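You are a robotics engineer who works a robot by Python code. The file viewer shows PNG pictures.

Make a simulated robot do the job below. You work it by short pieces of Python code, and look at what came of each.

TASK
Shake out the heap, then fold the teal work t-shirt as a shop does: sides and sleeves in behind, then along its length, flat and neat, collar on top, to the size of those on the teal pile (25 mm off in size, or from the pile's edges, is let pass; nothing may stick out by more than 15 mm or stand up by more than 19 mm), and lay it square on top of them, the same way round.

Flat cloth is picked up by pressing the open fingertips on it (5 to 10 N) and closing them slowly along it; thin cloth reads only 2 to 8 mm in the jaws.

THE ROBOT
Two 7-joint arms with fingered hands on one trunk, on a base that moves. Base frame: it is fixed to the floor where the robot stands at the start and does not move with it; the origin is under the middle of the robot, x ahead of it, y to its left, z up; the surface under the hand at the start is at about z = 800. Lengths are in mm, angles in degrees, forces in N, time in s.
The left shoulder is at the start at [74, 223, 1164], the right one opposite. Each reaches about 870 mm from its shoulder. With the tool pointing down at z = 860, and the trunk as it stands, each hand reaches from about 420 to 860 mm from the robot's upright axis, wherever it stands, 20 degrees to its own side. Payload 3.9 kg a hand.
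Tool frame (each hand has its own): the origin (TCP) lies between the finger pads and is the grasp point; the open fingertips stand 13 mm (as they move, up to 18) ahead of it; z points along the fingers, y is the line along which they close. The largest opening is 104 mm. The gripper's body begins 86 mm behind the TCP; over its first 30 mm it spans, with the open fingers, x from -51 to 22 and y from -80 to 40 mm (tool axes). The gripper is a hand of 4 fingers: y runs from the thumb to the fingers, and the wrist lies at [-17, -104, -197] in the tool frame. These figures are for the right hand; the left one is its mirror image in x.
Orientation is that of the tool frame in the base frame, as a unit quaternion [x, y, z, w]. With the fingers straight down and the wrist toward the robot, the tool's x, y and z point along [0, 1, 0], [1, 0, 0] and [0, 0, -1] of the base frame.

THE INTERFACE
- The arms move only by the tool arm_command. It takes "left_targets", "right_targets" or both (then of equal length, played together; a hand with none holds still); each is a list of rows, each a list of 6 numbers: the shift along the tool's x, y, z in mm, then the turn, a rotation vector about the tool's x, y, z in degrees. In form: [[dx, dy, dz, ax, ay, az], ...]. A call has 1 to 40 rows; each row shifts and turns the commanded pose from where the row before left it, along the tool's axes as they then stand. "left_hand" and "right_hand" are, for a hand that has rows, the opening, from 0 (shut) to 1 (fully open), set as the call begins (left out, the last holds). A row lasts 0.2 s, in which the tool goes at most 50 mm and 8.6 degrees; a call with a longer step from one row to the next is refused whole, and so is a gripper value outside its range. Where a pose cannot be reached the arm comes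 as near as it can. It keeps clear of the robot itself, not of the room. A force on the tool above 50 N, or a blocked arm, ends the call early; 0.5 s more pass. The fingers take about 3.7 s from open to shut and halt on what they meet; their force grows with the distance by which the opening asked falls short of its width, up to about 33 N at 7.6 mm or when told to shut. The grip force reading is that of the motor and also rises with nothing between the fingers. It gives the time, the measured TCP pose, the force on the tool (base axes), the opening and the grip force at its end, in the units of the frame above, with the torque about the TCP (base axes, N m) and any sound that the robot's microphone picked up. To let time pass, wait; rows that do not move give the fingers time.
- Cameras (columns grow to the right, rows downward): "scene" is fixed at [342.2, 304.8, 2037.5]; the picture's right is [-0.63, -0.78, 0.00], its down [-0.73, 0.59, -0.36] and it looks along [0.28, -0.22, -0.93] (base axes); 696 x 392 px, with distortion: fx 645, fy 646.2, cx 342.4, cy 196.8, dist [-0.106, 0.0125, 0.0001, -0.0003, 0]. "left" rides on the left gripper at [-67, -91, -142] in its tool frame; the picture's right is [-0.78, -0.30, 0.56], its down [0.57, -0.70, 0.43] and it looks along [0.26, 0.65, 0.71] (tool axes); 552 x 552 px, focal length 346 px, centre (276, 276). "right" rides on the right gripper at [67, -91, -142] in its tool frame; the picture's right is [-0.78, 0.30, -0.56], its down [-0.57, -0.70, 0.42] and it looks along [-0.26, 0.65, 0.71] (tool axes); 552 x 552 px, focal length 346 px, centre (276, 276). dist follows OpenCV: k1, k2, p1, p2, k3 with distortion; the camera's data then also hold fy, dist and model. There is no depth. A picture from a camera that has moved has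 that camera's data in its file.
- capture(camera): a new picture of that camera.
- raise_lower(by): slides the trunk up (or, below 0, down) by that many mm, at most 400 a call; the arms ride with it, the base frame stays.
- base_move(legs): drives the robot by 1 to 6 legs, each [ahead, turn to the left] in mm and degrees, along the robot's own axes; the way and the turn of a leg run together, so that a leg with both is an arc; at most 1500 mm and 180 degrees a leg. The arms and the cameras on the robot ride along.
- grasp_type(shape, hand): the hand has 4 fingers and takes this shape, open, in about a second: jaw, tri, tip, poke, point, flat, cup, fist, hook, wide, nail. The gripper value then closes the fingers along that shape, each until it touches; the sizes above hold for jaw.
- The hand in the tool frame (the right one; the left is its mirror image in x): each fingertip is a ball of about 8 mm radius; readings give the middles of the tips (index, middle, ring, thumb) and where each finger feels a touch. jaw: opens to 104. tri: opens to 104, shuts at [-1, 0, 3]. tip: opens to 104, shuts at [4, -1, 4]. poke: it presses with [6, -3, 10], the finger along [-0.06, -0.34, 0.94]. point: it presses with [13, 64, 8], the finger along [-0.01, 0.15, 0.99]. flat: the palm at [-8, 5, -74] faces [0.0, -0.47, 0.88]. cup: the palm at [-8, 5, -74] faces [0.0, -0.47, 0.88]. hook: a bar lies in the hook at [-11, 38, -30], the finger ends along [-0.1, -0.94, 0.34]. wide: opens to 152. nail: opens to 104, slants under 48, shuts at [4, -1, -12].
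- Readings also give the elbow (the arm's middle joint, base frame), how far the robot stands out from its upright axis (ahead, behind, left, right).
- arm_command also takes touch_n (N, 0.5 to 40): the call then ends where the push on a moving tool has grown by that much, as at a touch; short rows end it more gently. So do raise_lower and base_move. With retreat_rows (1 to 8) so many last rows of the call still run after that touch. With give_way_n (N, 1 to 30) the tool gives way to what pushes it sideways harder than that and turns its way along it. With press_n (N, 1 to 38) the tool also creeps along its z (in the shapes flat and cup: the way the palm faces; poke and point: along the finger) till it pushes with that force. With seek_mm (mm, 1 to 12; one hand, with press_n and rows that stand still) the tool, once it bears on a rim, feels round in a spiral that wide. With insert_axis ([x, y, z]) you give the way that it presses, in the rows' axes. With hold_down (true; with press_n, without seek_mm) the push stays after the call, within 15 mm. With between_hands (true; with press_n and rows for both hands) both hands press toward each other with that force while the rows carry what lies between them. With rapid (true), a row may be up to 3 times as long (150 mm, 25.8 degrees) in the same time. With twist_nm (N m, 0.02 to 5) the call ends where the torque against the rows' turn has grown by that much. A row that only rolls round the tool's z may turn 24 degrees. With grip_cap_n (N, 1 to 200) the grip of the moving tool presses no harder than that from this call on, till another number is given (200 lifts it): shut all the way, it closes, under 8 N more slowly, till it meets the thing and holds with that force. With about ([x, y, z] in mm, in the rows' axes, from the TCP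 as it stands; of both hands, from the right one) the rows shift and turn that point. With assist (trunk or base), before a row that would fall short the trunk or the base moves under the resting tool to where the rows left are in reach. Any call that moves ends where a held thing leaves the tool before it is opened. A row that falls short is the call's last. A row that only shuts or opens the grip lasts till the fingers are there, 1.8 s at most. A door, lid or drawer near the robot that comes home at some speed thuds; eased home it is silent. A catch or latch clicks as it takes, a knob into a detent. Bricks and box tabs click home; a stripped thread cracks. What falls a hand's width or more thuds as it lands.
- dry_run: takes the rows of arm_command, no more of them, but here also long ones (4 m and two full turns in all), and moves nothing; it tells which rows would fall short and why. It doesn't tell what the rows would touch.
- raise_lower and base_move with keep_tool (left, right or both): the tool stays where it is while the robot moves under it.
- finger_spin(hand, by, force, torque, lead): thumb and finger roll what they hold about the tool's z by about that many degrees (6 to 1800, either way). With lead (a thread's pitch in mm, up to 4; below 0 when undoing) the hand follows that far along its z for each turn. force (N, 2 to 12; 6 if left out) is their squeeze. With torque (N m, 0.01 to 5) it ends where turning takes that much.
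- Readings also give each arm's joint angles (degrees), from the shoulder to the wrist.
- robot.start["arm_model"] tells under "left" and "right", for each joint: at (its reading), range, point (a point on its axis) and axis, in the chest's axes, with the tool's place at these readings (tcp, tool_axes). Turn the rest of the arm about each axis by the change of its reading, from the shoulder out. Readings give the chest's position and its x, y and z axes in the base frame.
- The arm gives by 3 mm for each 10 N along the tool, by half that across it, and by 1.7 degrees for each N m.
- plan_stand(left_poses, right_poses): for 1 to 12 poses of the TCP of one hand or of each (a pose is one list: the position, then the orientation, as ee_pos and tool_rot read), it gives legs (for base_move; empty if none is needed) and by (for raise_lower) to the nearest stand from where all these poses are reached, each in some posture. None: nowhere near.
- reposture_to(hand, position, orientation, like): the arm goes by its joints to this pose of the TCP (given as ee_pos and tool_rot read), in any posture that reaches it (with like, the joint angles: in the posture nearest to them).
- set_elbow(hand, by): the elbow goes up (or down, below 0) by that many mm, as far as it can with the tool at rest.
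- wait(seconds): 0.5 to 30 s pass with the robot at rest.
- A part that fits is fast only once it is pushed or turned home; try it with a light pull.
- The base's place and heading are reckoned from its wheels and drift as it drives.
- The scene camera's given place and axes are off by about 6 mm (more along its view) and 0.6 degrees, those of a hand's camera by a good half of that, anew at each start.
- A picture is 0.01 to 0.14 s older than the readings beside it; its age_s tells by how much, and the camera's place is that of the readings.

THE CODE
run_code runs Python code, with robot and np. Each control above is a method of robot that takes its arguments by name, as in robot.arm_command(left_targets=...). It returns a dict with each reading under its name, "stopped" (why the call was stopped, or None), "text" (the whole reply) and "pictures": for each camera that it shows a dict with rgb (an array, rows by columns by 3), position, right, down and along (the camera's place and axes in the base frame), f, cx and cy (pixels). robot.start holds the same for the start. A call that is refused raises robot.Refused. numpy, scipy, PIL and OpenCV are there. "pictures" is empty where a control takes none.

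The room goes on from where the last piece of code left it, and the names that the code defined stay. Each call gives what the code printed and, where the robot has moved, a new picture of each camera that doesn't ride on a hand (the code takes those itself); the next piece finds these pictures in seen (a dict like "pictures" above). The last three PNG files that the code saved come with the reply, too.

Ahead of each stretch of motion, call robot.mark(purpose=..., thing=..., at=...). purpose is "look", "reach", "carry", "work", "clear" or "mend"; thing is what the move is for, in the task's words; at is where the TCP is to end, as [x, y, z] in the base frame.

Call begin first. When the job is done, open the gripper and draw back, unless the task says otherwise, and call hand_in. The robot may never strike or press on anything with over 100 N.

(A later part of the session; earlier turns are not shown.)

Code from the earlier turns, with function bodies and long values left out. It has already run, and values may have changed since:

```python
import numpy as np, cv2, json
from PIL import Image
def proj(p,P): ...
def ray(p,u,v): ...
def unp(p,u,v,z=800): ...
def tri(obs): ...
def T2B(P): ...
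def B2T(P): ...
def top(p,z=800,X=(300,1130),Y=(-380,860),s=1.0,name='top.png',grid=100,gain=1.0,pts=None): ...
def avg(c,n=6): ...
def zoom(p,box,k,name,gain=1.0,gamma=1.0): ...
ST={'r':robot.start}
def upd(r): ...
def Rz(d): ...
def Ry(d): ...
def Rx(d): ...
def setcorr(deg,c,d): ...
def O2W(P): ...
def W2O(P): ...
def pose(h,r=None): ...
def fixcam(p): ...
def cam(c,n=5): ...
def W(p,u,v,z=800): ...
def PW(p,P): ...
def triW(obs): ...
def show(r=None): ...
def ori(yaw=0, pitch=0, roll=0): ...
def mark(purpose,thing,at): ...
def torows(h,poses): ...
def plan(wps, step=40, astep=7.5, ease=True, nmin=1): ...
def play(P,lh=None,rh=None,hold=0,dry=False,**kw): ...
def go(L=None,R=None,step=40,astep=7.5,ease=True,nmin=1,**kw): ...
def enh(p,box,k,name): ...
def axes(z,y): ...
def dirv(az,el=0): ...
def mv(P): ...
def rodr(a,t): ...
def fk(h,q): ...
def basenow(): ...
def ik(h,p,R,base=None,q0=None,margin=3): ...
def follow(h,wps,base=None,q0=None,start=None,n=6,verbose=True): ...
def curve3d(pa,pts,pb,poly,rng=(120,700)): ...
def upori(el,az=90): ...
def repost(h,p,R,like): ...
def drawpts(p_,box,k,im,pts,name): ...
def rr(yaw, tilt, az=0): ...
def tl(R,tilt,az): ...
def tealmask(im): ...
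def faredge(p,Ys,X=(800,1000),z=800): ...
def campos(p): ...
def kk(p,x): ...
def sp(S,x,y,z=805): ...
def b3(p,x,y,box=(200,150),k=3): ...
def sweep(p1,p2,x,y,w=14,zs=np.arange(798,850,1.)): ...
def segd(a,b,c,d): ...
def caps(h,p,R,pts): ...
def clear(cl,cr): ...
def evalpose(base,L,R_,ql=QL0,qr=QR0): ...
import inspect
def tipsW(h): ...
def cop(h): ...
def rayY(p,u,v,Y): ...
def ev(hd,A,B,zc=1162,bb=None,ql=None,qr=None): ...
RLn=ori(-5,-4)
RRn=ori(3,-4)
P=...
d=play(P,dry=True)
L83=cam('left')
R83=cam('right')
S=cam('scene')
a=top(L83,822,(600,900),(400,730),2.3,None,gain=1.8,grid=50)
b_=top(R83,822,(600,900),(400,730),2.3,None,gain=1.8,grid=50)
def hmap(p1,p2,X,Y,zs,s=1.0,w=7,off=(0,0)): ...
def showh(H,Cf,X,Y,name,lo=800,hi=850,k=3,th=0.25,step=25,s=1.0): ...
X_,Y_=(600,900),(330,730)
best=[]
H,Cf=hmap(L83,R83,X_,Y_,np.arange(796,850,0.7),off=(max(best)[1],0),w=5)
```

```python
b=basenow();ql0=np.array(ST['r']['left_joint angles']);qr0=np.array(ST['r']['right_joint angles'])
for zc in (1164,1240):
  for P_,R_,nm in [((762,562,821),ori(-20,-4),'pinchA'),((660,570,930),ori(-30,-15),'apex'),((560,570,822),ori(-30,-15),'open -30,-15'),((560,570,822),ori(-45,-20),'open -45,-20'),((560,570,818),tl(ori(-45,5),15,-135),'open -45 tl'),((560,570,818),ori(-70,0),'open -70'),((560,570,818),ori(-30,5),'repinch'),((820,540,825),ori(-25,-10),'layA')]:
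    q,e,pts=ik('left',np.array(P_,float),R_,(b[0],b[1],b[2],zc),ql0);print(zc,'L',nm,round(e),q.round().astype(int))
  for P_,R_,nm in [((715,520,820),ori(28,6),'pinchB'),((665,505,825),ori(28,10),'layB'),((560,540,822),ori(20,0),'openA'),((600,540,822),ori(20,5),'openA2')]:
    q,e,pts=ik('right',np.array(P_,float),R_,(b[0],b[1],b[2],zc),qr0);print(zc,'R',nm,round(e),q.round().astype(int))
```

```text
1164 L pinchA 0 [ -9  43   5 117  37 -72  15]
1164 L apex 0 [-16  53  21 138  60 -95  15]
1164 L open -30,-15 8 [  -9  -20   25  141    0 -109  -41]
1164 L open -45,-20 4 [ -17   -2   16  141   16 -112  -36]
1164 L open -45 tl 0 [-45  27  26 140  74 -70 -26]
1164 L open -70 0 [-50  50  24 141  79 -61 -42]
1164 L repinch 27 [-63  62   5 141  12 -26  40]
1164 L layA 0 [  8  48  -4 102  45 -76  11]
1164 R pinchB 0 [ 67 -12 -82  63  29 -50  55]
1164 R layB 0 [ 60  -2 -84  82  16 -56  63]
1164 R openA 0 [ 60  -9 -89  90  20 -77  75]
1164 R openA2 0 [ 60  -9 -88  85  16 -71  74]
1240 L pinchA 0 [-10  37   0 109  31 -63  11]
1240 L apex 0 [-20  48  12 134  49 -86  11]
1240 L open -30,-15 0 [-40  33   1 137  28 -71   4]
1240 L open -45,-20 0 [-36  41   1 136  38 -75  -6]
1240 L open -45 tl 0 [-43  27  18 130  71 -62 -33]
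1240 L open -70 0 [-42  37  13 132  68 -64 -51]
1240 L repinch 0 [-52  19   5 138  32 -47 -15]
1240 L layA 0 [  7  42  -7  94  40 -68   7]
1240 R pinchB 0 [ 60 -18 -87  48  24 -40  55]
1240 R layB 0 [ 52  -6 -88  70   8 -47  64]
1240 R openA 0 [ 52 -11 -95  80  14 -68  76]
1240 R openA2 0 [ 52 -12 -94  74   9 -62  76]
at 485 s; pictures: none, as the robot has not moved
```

```python
mark('reach','upper sleeve of the teal t-shirt',(762,560,865))
r=upd(robot.base_move(legs=[[0,14]],keep_tool='right'));r=upd(robot.wait(seconds=0.5));show()
RA=ori(-22,-4)
P=plan({'left':[((762,560,868),RA)],'right':[((680,340,925),ori(32,6))]},step=32)
d=play(P,dry=True)
if 'every row' in d['text']:
    r=play(P,lh=0.38,hold=1);show()
L84=cam('left');R84=cam('right');S=cam('scene')
Image.fromarray(np.hstack([L84['rgb'],R84['rgb']])).resize((1656,828)).save('c.png')
a=top(L84,822,(600,900),(400,730),2.3,None,gain=1.8,grid=50,pts=tipsW('left'))
b_=top(R84,822,(600,900),(400,730),2.3,None,gain=1.8,grid=50,pts=tipsW('left'))
Image.fromarray(np.hstack([a,b_])).save('b.png')
```

```text
t 487.8 stopped None
left [628.4 718.5 925.5] z [ 0.1  -0.02 -0.99] y [ 0.98 -0.19  0.11] F [-0.1  0.4 -0.4] w 34.2 gf 0.0 q [-24, 39, 27, 138, 50, -75, 6]
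right [690.8 373.7 924.4] z [ 0.09  0.06 -0.99] y [0.82 0.56 0.11] F [-0.3 -0.3  0.2] w 36.3 gf 0.1 q [58, 38, -67, 115, 37, -62, 49]
base [156.  357.9] -7.9 chest z 1165.2
every row is in reach
left fingertips at the last pose, as now bent (base frame): [[944.0, 235.0, 862.0], [958.0, 249.0, 862.0], [972.0, 265.0, 866.0], [913.0, 276.0, 866.0]]
right fingertips at the last pose, as now bent (base frame): [[800.0, 96.0, 924.0], [804.0, 76.0, 924.0], [808.0, 55.0, 927.0], [752.0, 77.0, 919.0]]
t 490.1 stopped None
left [762.3 559.8 867.3] z [-0.06  0.03 -1.  ] y [ 0.93 -0.37 -0.07] F [-0.4  0.4 -0.4] w 38.4 gf 0.0 q [14, 43, -13, 112, 40, -78, 16]
right [680.3 340.1 924.9] z [ 0.09  0.06 -0.99] y [0.84 0.52 0.11] F [-0.  -0.5  0.3] w 36.3 gf 0.1 q [55, 44, -65, 120, 36, -63, 50]
base [156.  357.9] -7.9 chest z 1165.2
at 490 s; pictures: scene, c.png, b.png
```

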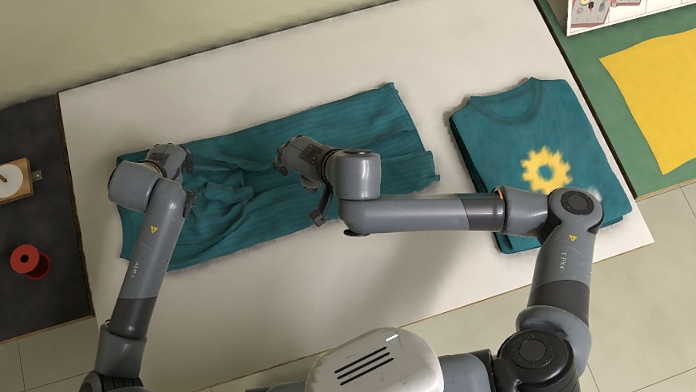

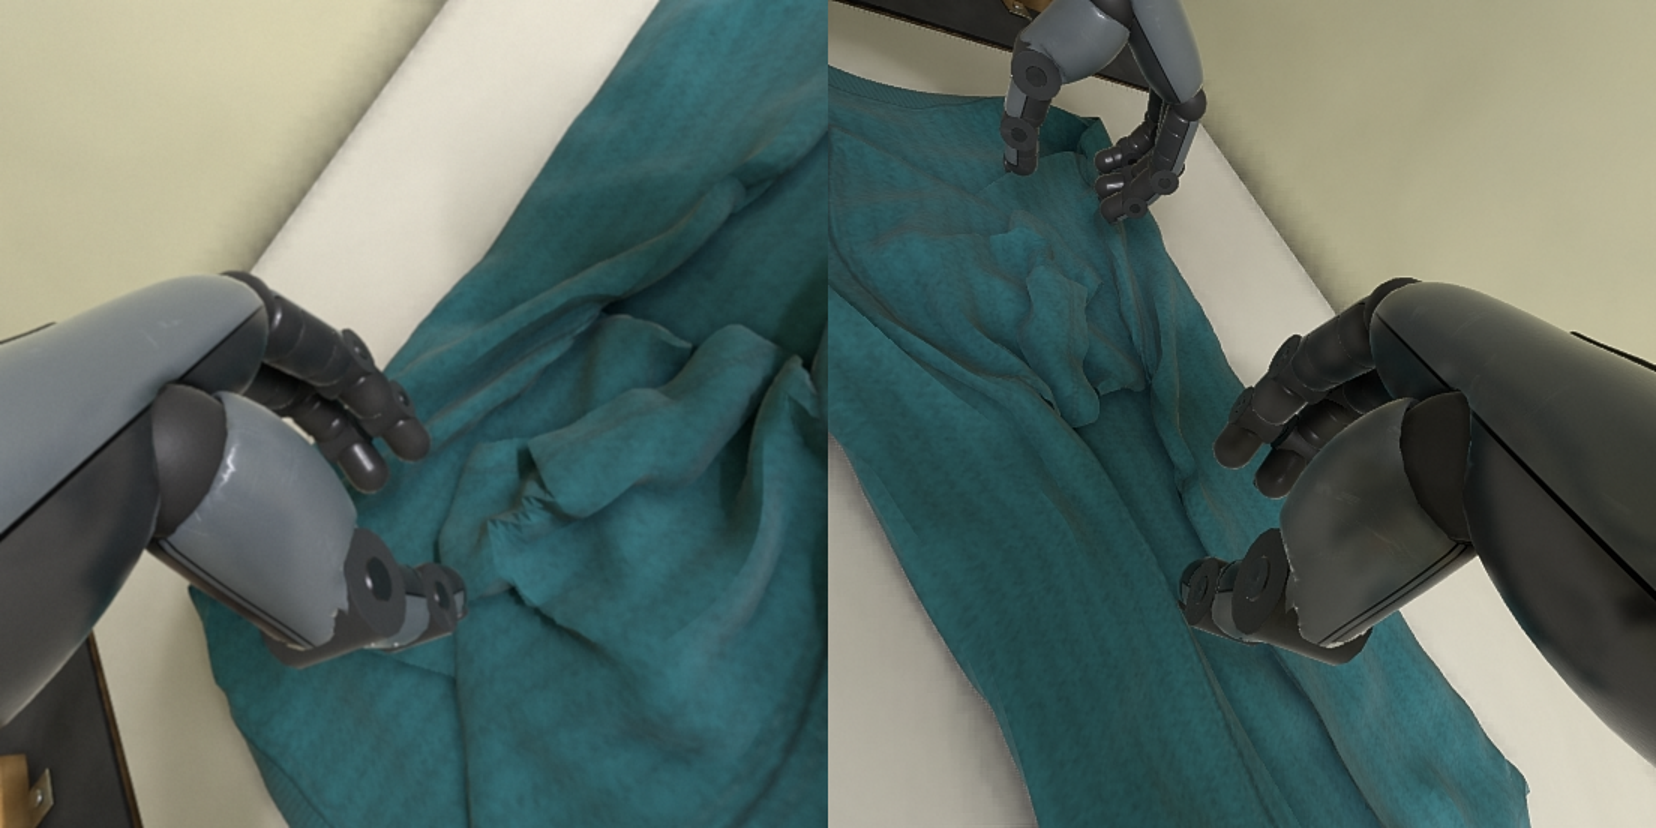

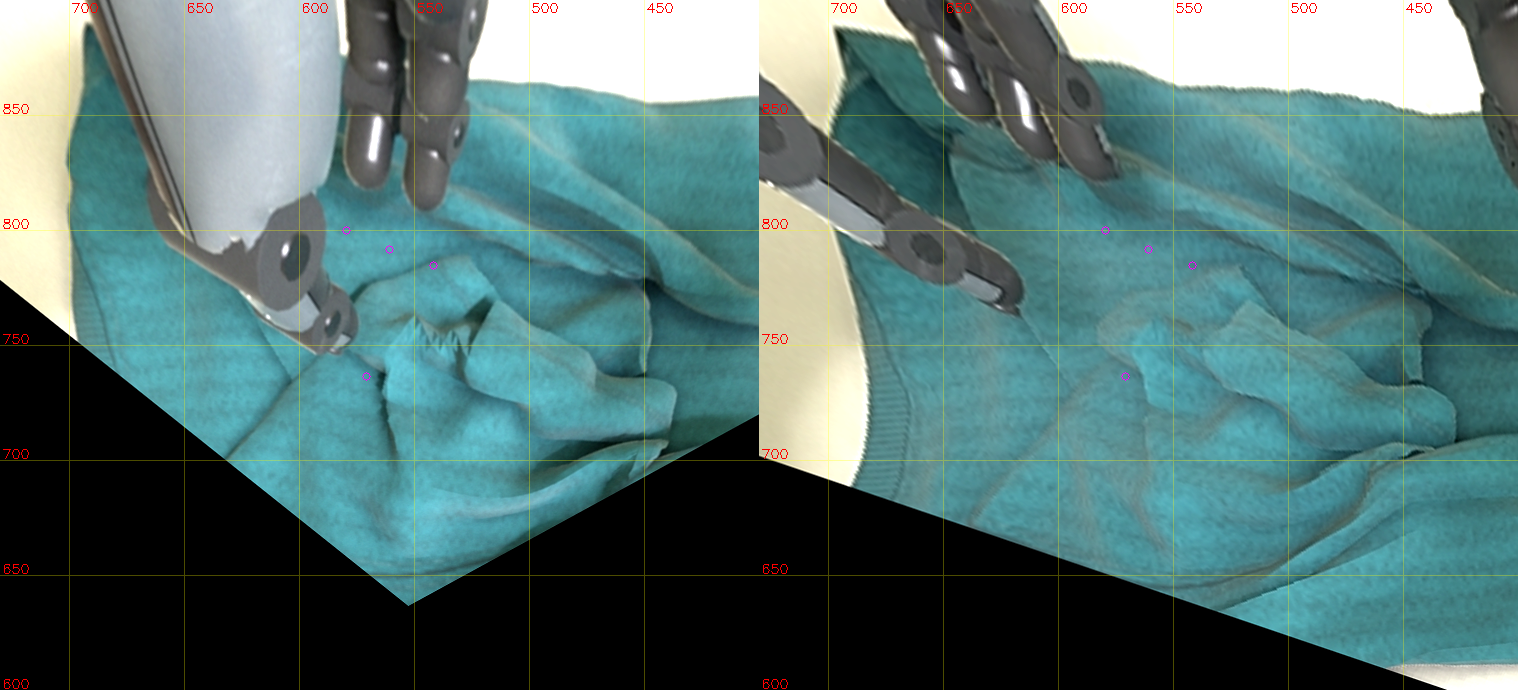

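```python
mark('work','upper sleeve of the teal t-shirt',(700,555,900))
r=go(L=[((770,551,842),RA),((770,551,822),RA)],step=16,touch_n=5)
pL,_=pose('left')
P={'left':[(pL-dirv(-22)*6*s,RA) for s in np.linspace(0.1,1,7)]}
r=play(P,lh=0,hold=3);show();print(r['left_fingertips'])
r=go(L=[((762,553,850),None),((735,556,895),ori(-24,-6))],step=18,hold=1);show();print(r['left_fingertips'])
L85=cam('left');R85=cam('right')
Image.fromarray(np.hstack([L85['rgb'],R85['rgb']])).resize((1656,828)).save('c.png')
enh(R85,(0,60,280,330),3.6,'b.png')
```

```text
t 494.7 stopped None
left [764.  553.2 822.2] z [-0.07  0.03 -1.  ] y [ 0.93 -0.37 -0.08] F [-0.3 -0.   0.2] w 0.0 gf 33.1 q [13, 41, -16, 108, 36, -73, 15]
right [680.3 340.1 925. ] z [ 0.09  0.06 -0.99] y [0.84 0.52 0.11] F [ 0.  -0.3  0.4] w 36.3 gf 0.0 q [55, 44, -65, 120, 36, -63, 50]
base [156.  357.9] -7.9 chest z 1165.2
[[-7.0, 3.3, 3.7], [10.9, 2.3, 5.4], [28.6, 0.3, -0.2], [1.1, -9.4, 4.8]]
t 496.4 stopped None
left [734.7 555.9 894.4] z [-0.09  0.04 -0.99] y [ 0.91 -0.4  -0.1 ] F [-0.4  0.3 -0.6] w 0.0 gf 32.9 q [13, 45, -10, 119, 43, -84, 16]
right [680.4 340.2 924.9] z [ 0.09  0.06 -0.99] y [0.84 0.52 0.11] F [ 0.1 -0.2  0.3] w 36.3 gf 0.1 q [55, 44, -65, 120, 36, -63, 50]
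base [156.  357.9] -7.9 chest z 1165.2
[[-7.0, 3.3, 3.7], [10.9, 2.3, 5.4], [28.6, 0.3, -0.2], [2.1, -9.8, 2.9]]
at 497 s; pictures: scene, c.png, b.png
```

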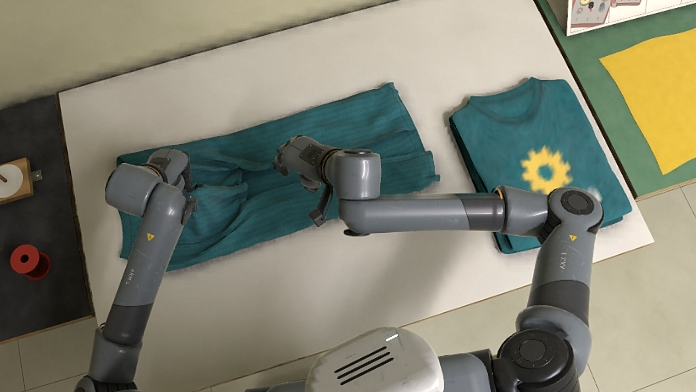

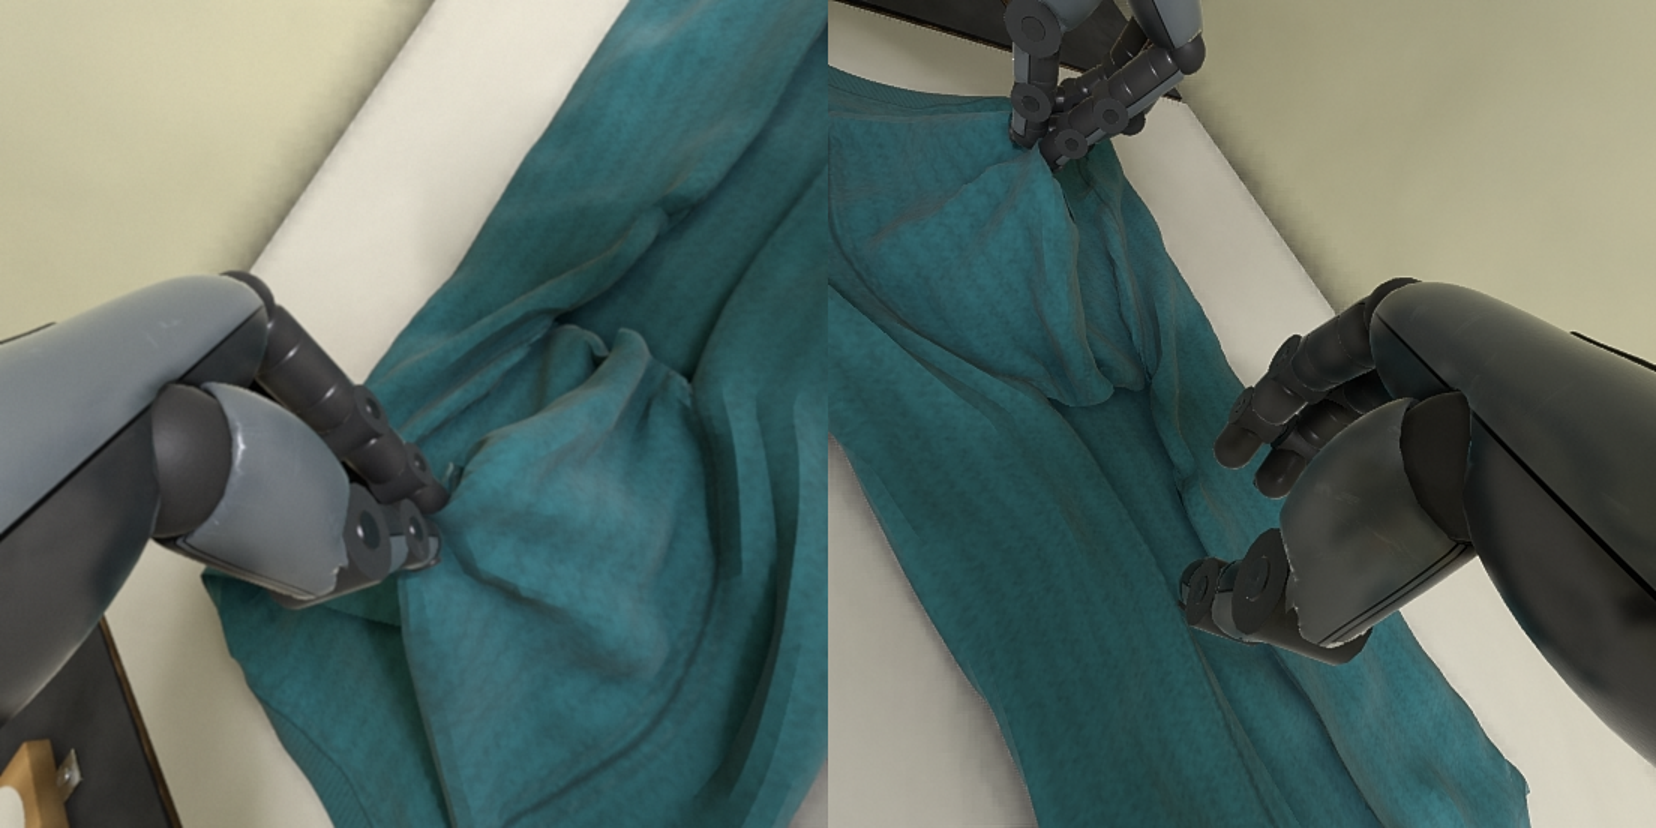

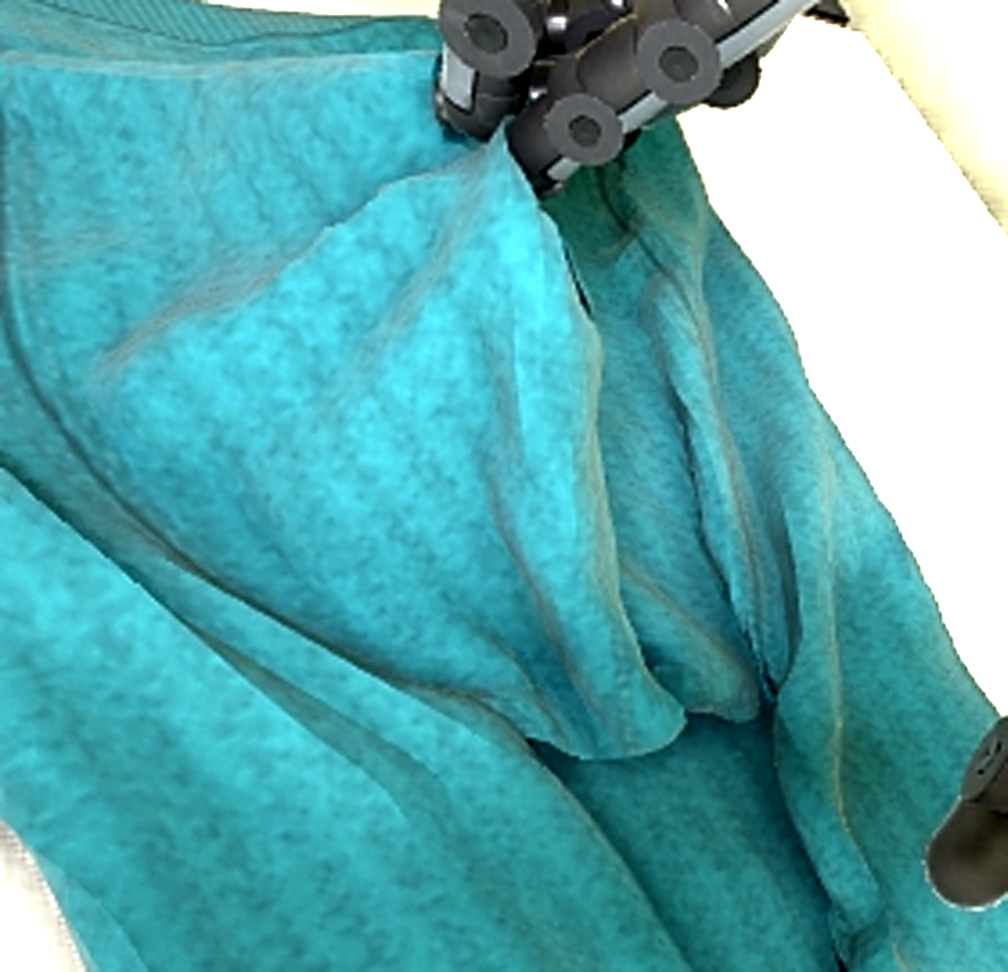

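```python
P=plan({'left':[((670,562,918),ori(-35,-10)),((600,572,895),ori(-48,-8)),((560,578,850),ori(-58,0))]},step=22)
d=play(P,dry=True)
if 'every row' in d['text']:
    r=play(P,hold=1);show();print(r['left_fingertips'])
L86=cam('left');R86=cam('right');S=cam('scene')
Image.fromarray(np.hstack([L86['rgb'],R86['rgb']])).resize((1656,828)).save('c.png')
top(R86,815,(560,900),(380,730),2.8,'b.png',gain=1.8,grid=50)
top(S,815,(500,930),(300,780),2.4,'a.png',gain=1.8,grid=50)
```

```text
every row is in reach
left fingertips at the last pose, as now bent (base frame): [[744.0, 343.0, 846.0], [761.0, 347.0, 845.0], [779.0, 353.0, 850.0], [750.0, 356.0, 847.0]]
t 499.2 stopped None
left [560.2 578.9 850.3] z [ 0.  0. -1.] y [ 0.53 -0.85  0.  ] F [-0.   0.3 -0.5] w 0.0 gf 32.9 q [-25, 42, 10, 142, 64, -77, -27]
right [680.4 340.2 924.9] z [ 0.09  0.06 -0.99] y [0.84 0.52 0.11] F [-0.  -0.4  0.2] w 36.3 gf 0.1 q [55, 44, -65, 120, 36, -63, 50]
base [156.  357.9] -7.9 chest z 1165.0
[[-7.1, 2.0, 3.9], [10.9, 2.3, 5.4], [28.6, 0.3, -0.2], [2.1, -9.8, 2.9]]
at 500 s; pictures: scene, c.png, b.png, a.png
```

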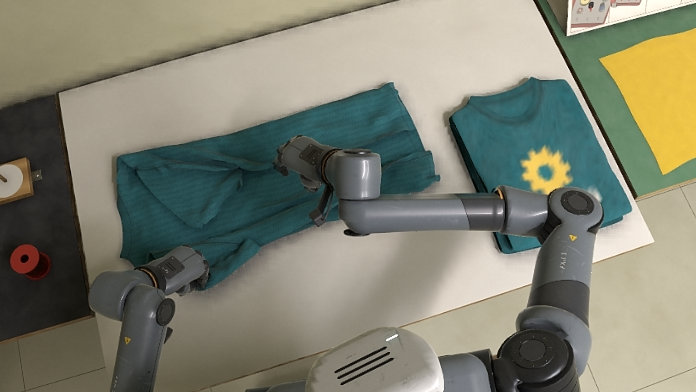

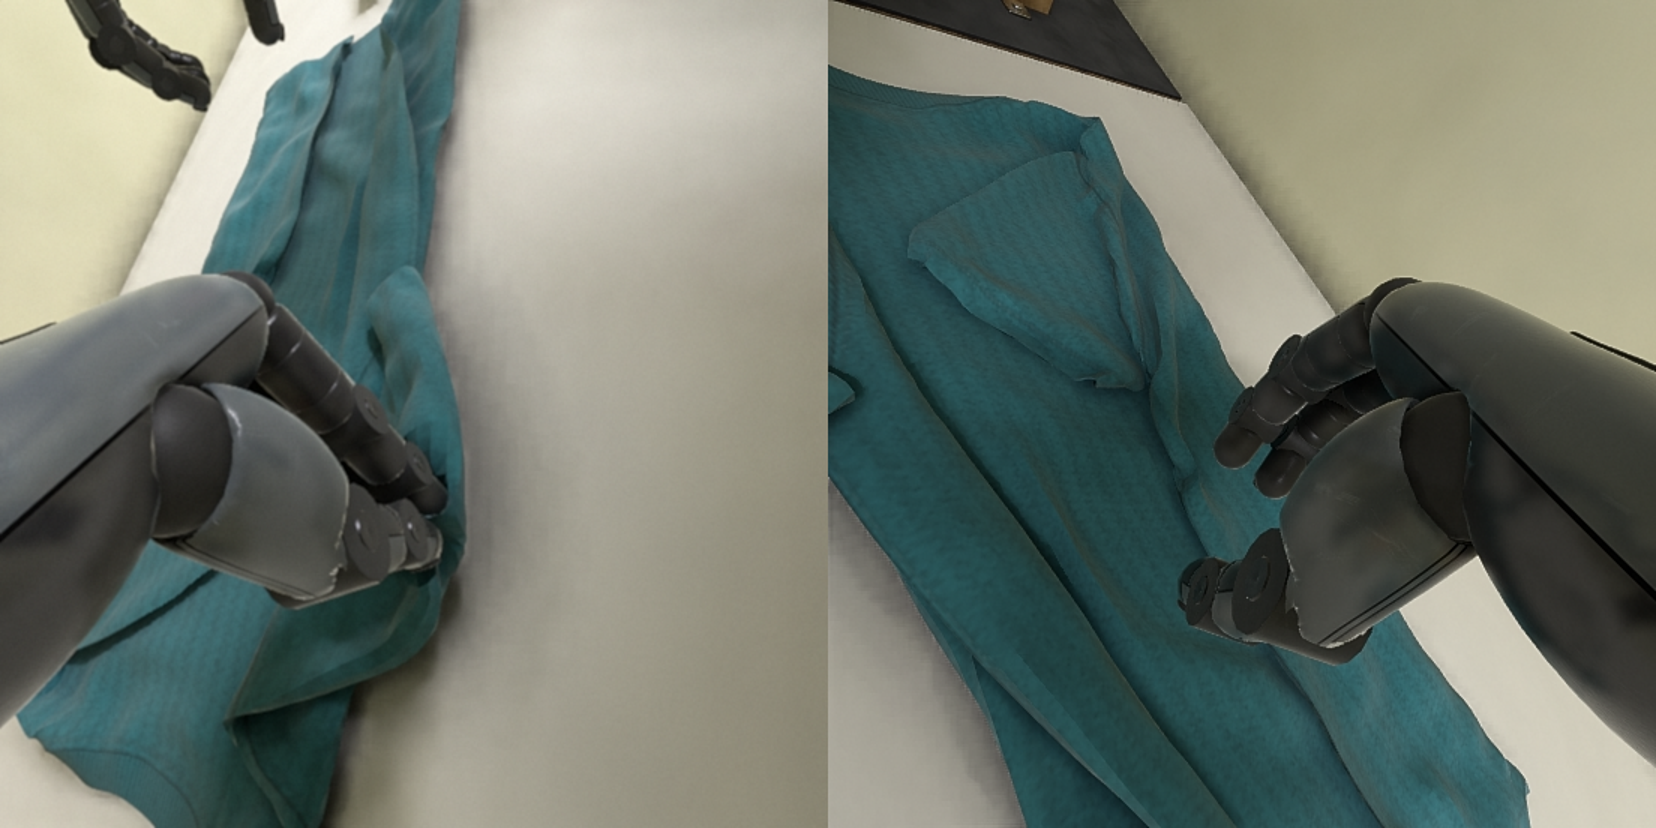

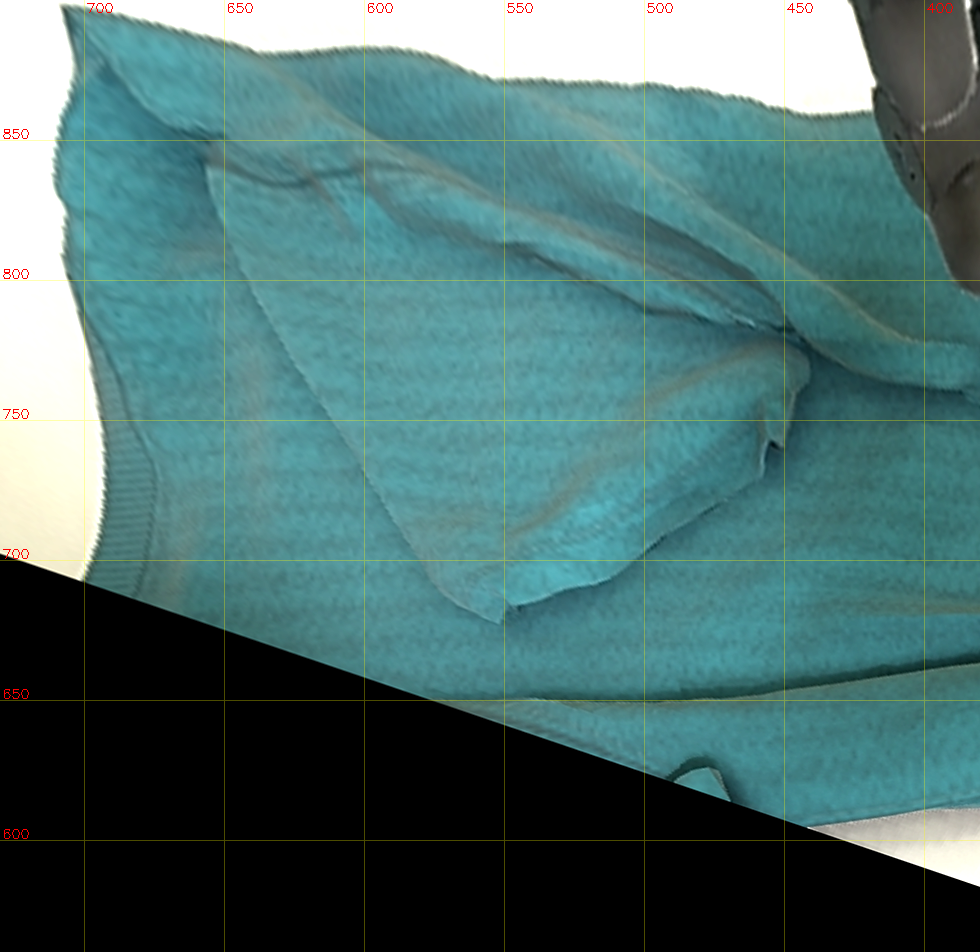

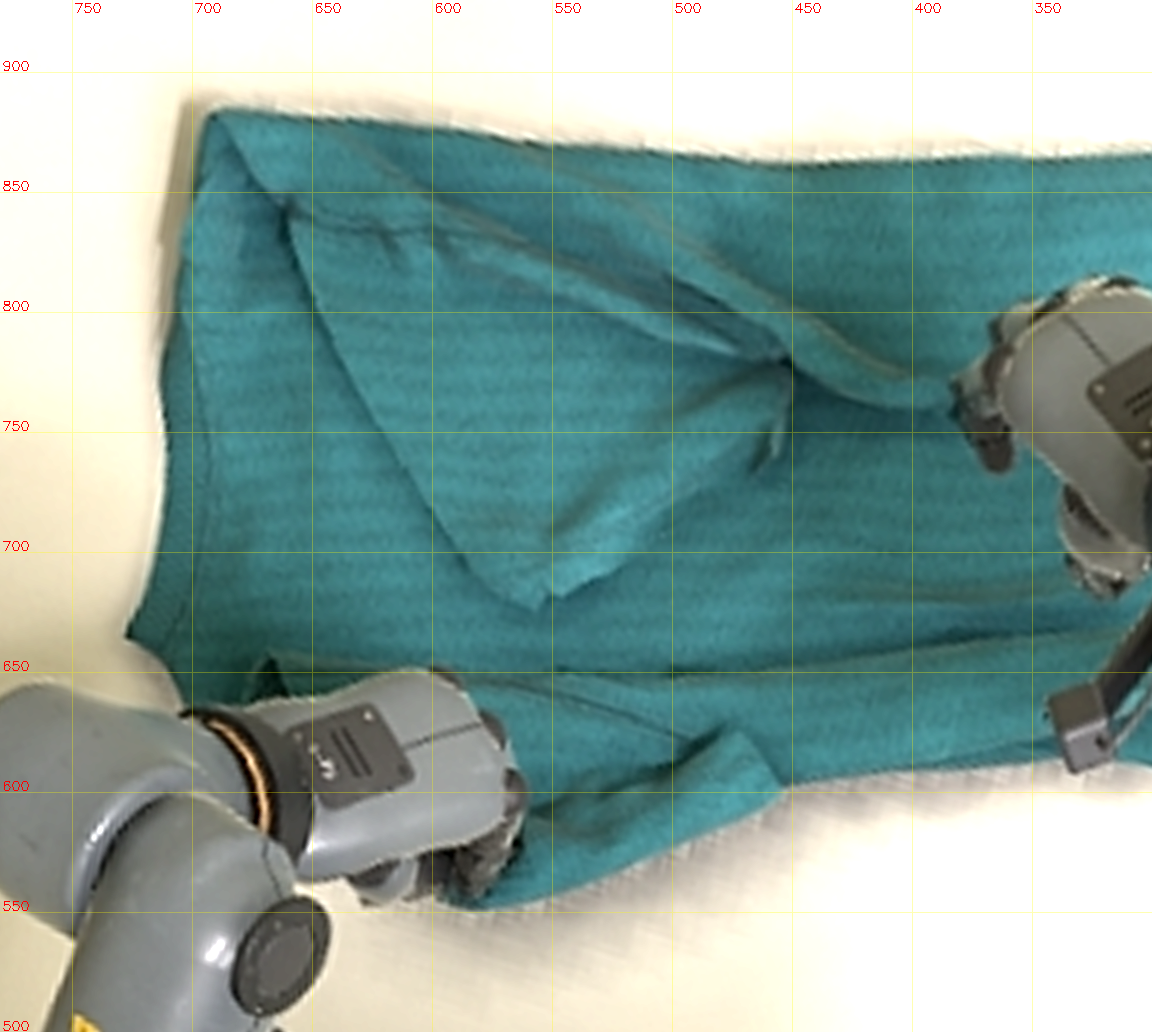

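```python
mark('reach','lower sleeve of the teal t-shirt',(725,499,818))
RB=ori(48,7)
b=basenow();ql0=np.array(ST['r']['left_joint angles']);qr0=np.array(ST['r']['right_joint angles'])
pL,RL=pose('left')
for p_ in [(725,499,818),(695,480,830)]: ev(b[2],(pL,RL),(p_,RB))
P=plan({'right':[((705,440,895),ori(42,7)),((725,499,855),RB)]},step=28)
d=play(P,dry=True)
if 'every row' in d['text']:
    r=play(P,rh=0.35,hold=1);show()
R87=cam('right')
top(R87,812,(600,860),(380,680),3.2,'b.png',gain=1.8,grid=50,pts=tipsW('right'))
Image.fromarray(R87['rgb']).resize((828,828)).save('c.png')
```

```text
hd -7.9 [560.16431097 578.85644383 850.3       ] 0 0 54 [ -12    2   15  141   42 -108  -46] [ 62  14 -77  82  39 -43  36]
  hd -7.9 [560.16431097 578.85644383 850.3       ] 0 0 70 [ -12    2   15  141   42 -108  -46] [ 59  20 -77  93  35 -47  39]
every row is in reach
right fingertips at the last pose, as now bent (base frame): [[893.0, 234.0, 854.0], [903.0, 217.0, 854.0], [912.0, 198.0, 857.0], [852.0, 203.0, 849.0]]
t 501.7 stopped None
left [560.3 579.  850.5] z [ 0.  0. -1.] y [ 0.53 -0.85 -0.  ] F [ 0.1  0.2 -0.6] w 0.0 gf 32.7 q [-25, 42, 10, 142, 64, -77, -27]
right [723.8 499.4 854.5] z [ 0.08  0.09 -0.99] y [0.66 0.74 0.12] F [ 0.  -0.6  0.4] w 37.6 gf 0.1 q [64, 15, -75, 86, 41, -47, 35]
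base [156.  357.9] -7.9 chest z 1165.0
at 502 s; pictures: scene, b.png, c.png
```

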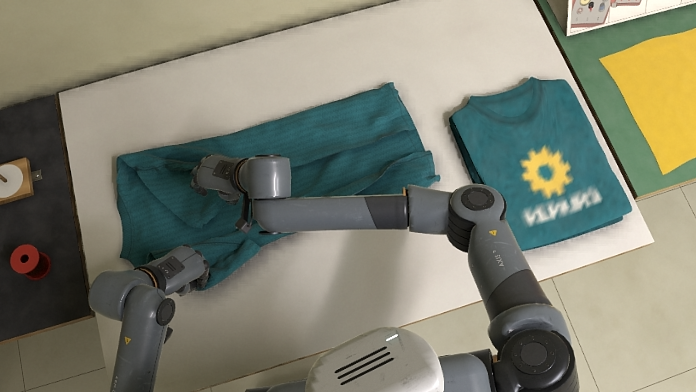

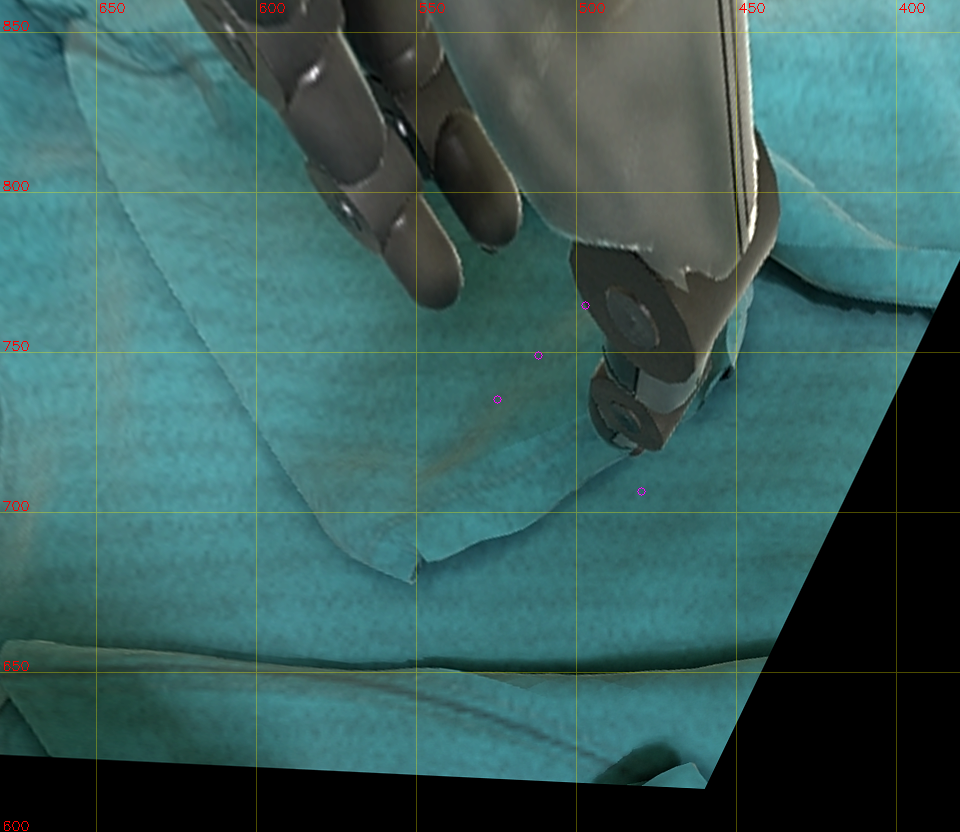

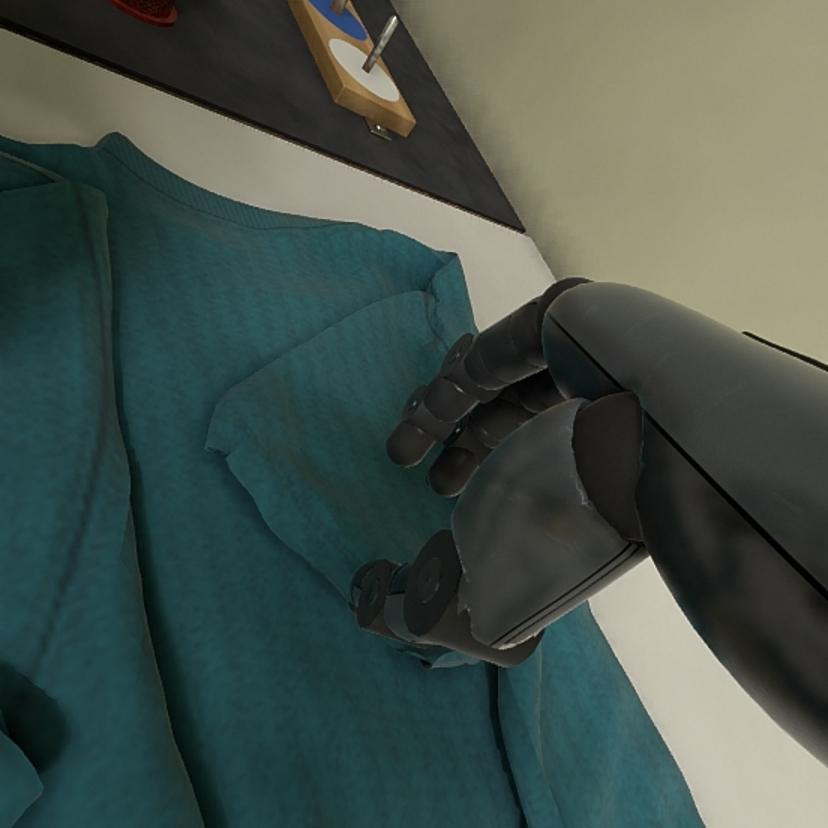

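```python
mark('work','lower sleeve of the teal t-shirt',(692,494,826))
r=go(R=[((724,499,835),RB),((724,499,818.5),RB)],step=15,touch_n=5)
pR,_=pose('right')
P={'right':[(pR+dirv(48)*6*s+[0,0,-1.0*s],RB) for s in np.linspace(0.1,1,7)]}
r=play(P,rh=0,hold=3);show();print(r['right_fingertips'])
r=go(R=[((720,501,832),None),((698,496,834),None)],step=10,hold=1);show();print(r['right_fingertips'])
R88=cam('right');S=cam('scene')
top(R88,812,(600,900),(380,720),3.0,'b.png',gain=1.8,grid=50)
Image.fromarray(R88['rgb']).resize((828,828)).save('c.png')
top(S,815,(500,930),(300,780),2.4,'a.png',gain=1.8,grid=50)
```

```text
t 506.0 stopped None
left [560.2 579.  850.5] z [ 0.  0. -1.] y [ 0.53 -0.85 -0.  ] F [ 0.1  0.3 -0.5] w 0.0 gf 33.4 q [-25, 42, 10, 142, 64, -77, -27]
right [727.7 503.  818.1] z [ 0.08  0.1  -0.99] y [0.67 0.74 0.13] F [-0.2 -0.5  0.6] w 0.0 gf 33.0 q [61, 13, -76, 80, 39, -43, 34]
base [156.  357.9] -7.9 chest z 1165.0
[[6.7, 2.4, 3.9], [-11.1, 0.5, 4.5], [-28.4, 0.1, 0.7], [-0.1, -2.9, 2.4]]
t 507.8 stopped None
left [560.3 578.9 850.5] z [ 0.  0. -1.] y [ 0.53 -0.85 -0.  ] F [-0.1  0.2 -0.8] w 0.0 gf 33.2 q [-25, 42, 10, 142, 64, -77, -27]
right [698.7 496.  833.2] z [ 0.08  0.1  -0.99] y [0.67 0.74 0.13] F [ 0.1 -0.4  0.5] w 0.0 gf 2.9 q [60, 17, -77, 90, 35, -47, 39]
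base [156.  357.9] -7.9 chest z 1165.2
[[7.2, 5.4, 4.1], [-10.6, 3.2, 3.9], [-30.5, 3.9, 1.4], [-1.0, -3.3, 2.5]]
at 510 s; pictures: scene, b.png, c.png, a.png
```

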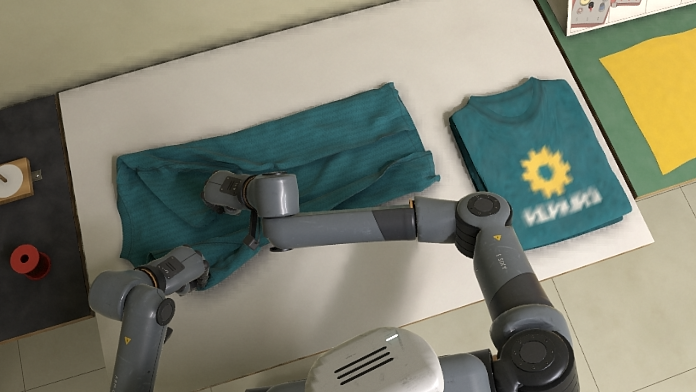

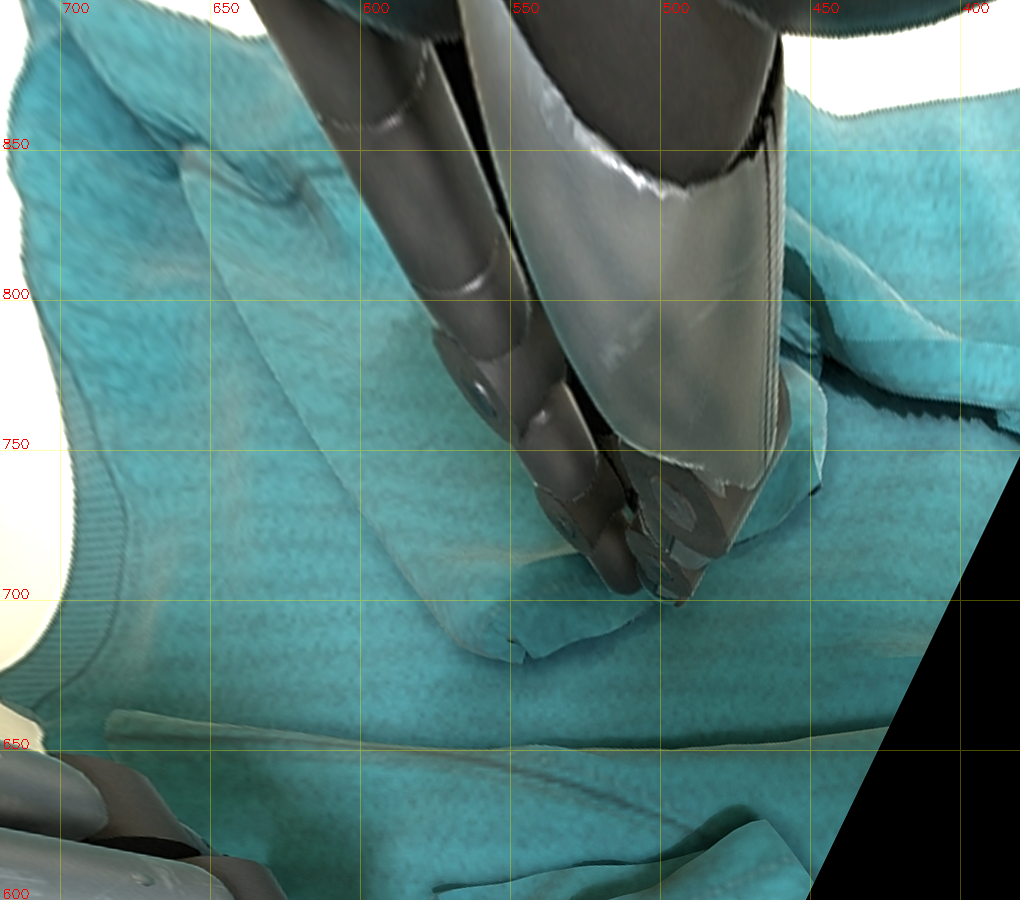

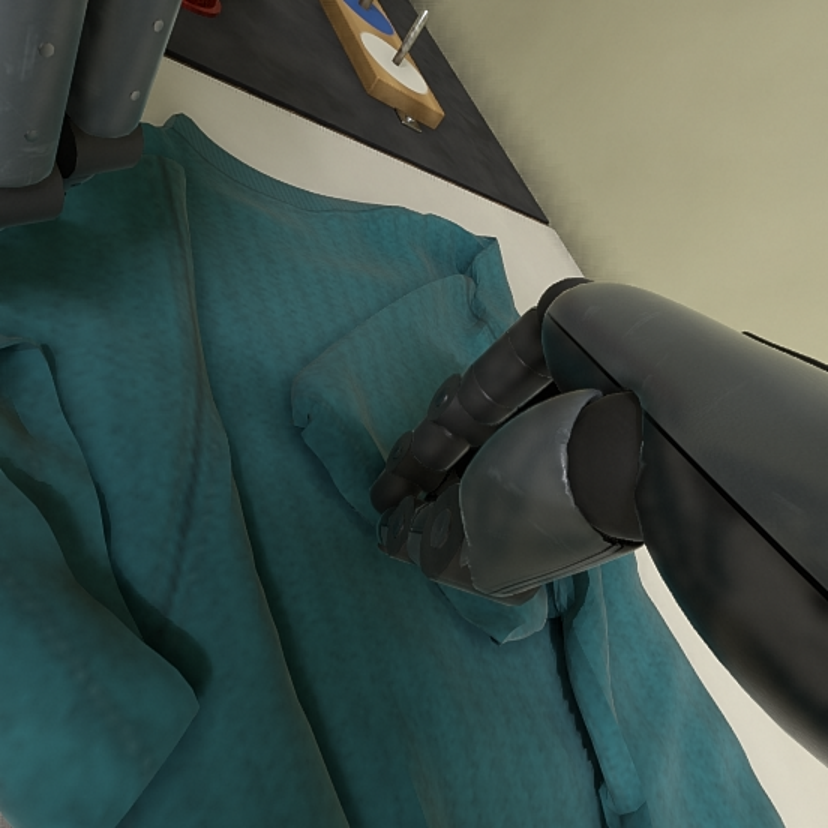

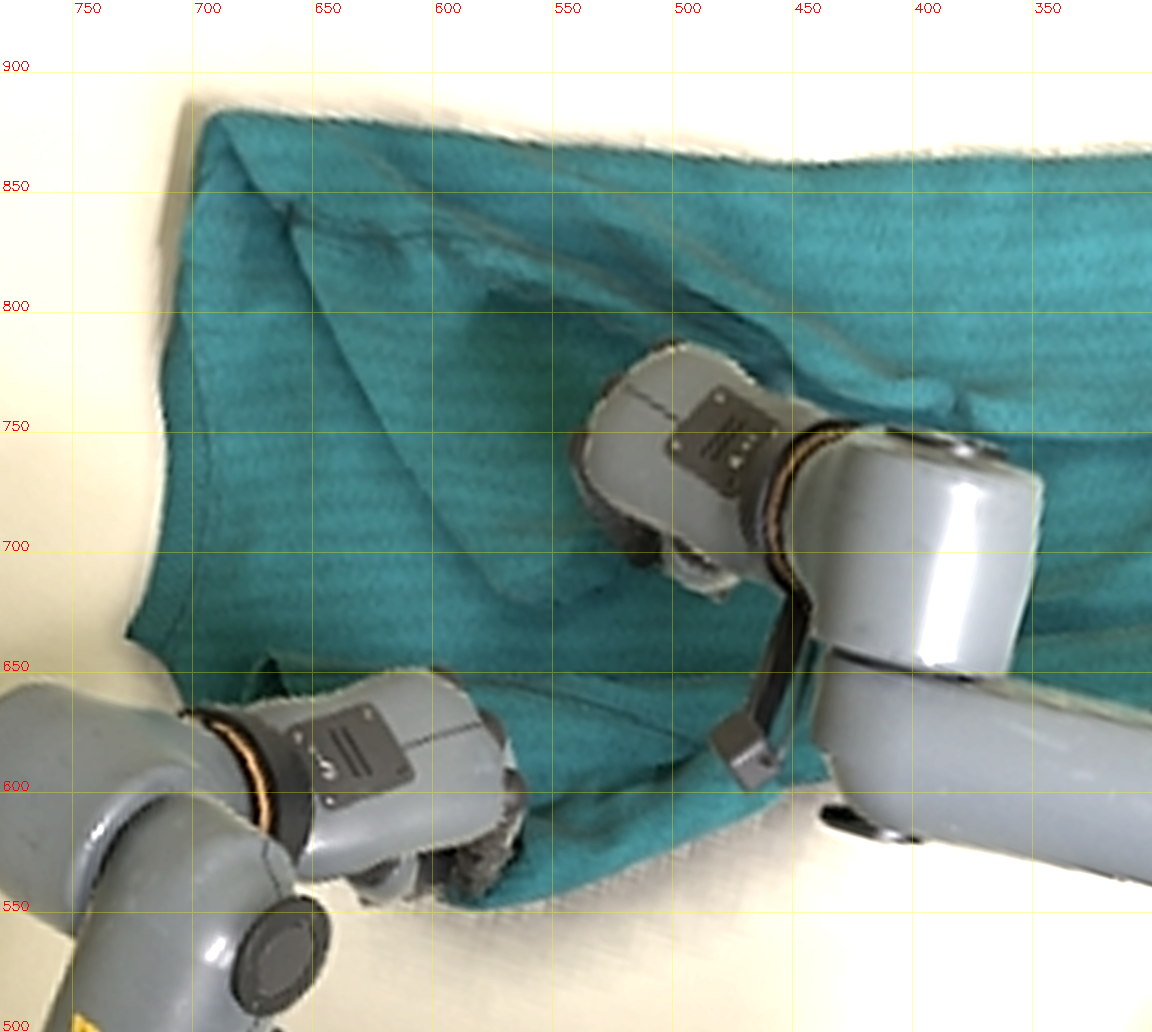

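```python
mark('mend','lower sleeve of the teal t-shirt',(722,497,815))
RB=ori(46,6)
r=go(R=[((710,494,836),RB),((721,497,832),RB)],step=5,rh=0.38,hold=2)
r=go(R=[((721,497,810),RB)],step=2.5,ease=False,touch_n=1.8);show()
print(tipsW('right'),r.get('right_touch'))
R89=cam('right');enh(R89,(150,230,400,480),3.6,'b.png')
```

```text
STOP stopped in row 9 (right hand): the force on the tool changed by as much as was asked; the commanded pose now lies on the row's line, as far along as the tool got
t 514.6 stopped stopped in row 9 (right hand): the force on the tool changed by as much as was asked; the commanded pose now lies on the row's line, as far along as the tool got
left [560.1 578.9 850.5] z [ 0.  0. -1.] y [ 0.53 -0.85 -0.  ] F [-0.2  0.1 -0.7] w 0.0 gf 32.8 q [-25, 42, 10, 142, 64, -77, -27]
right [720.9 497.4 815.5] z [ 0.07  0.07 -1.  ] y [0.69 0.72 0.1 ] F [ 0.1 -0.3  0.9] w 40.7 gf 0.1 q [61, 13, -77, 82, 38, -45, 37]
base [156.  357.9] -7.9 chest z 1165.2
[[733.8 524.1 814.1]
 [748.4 510.1 814. ]
 [763.3 495.3 818.9]
 [701.4 475.8 809.8]] None
at 516 s; pictures: scene, b.png
```

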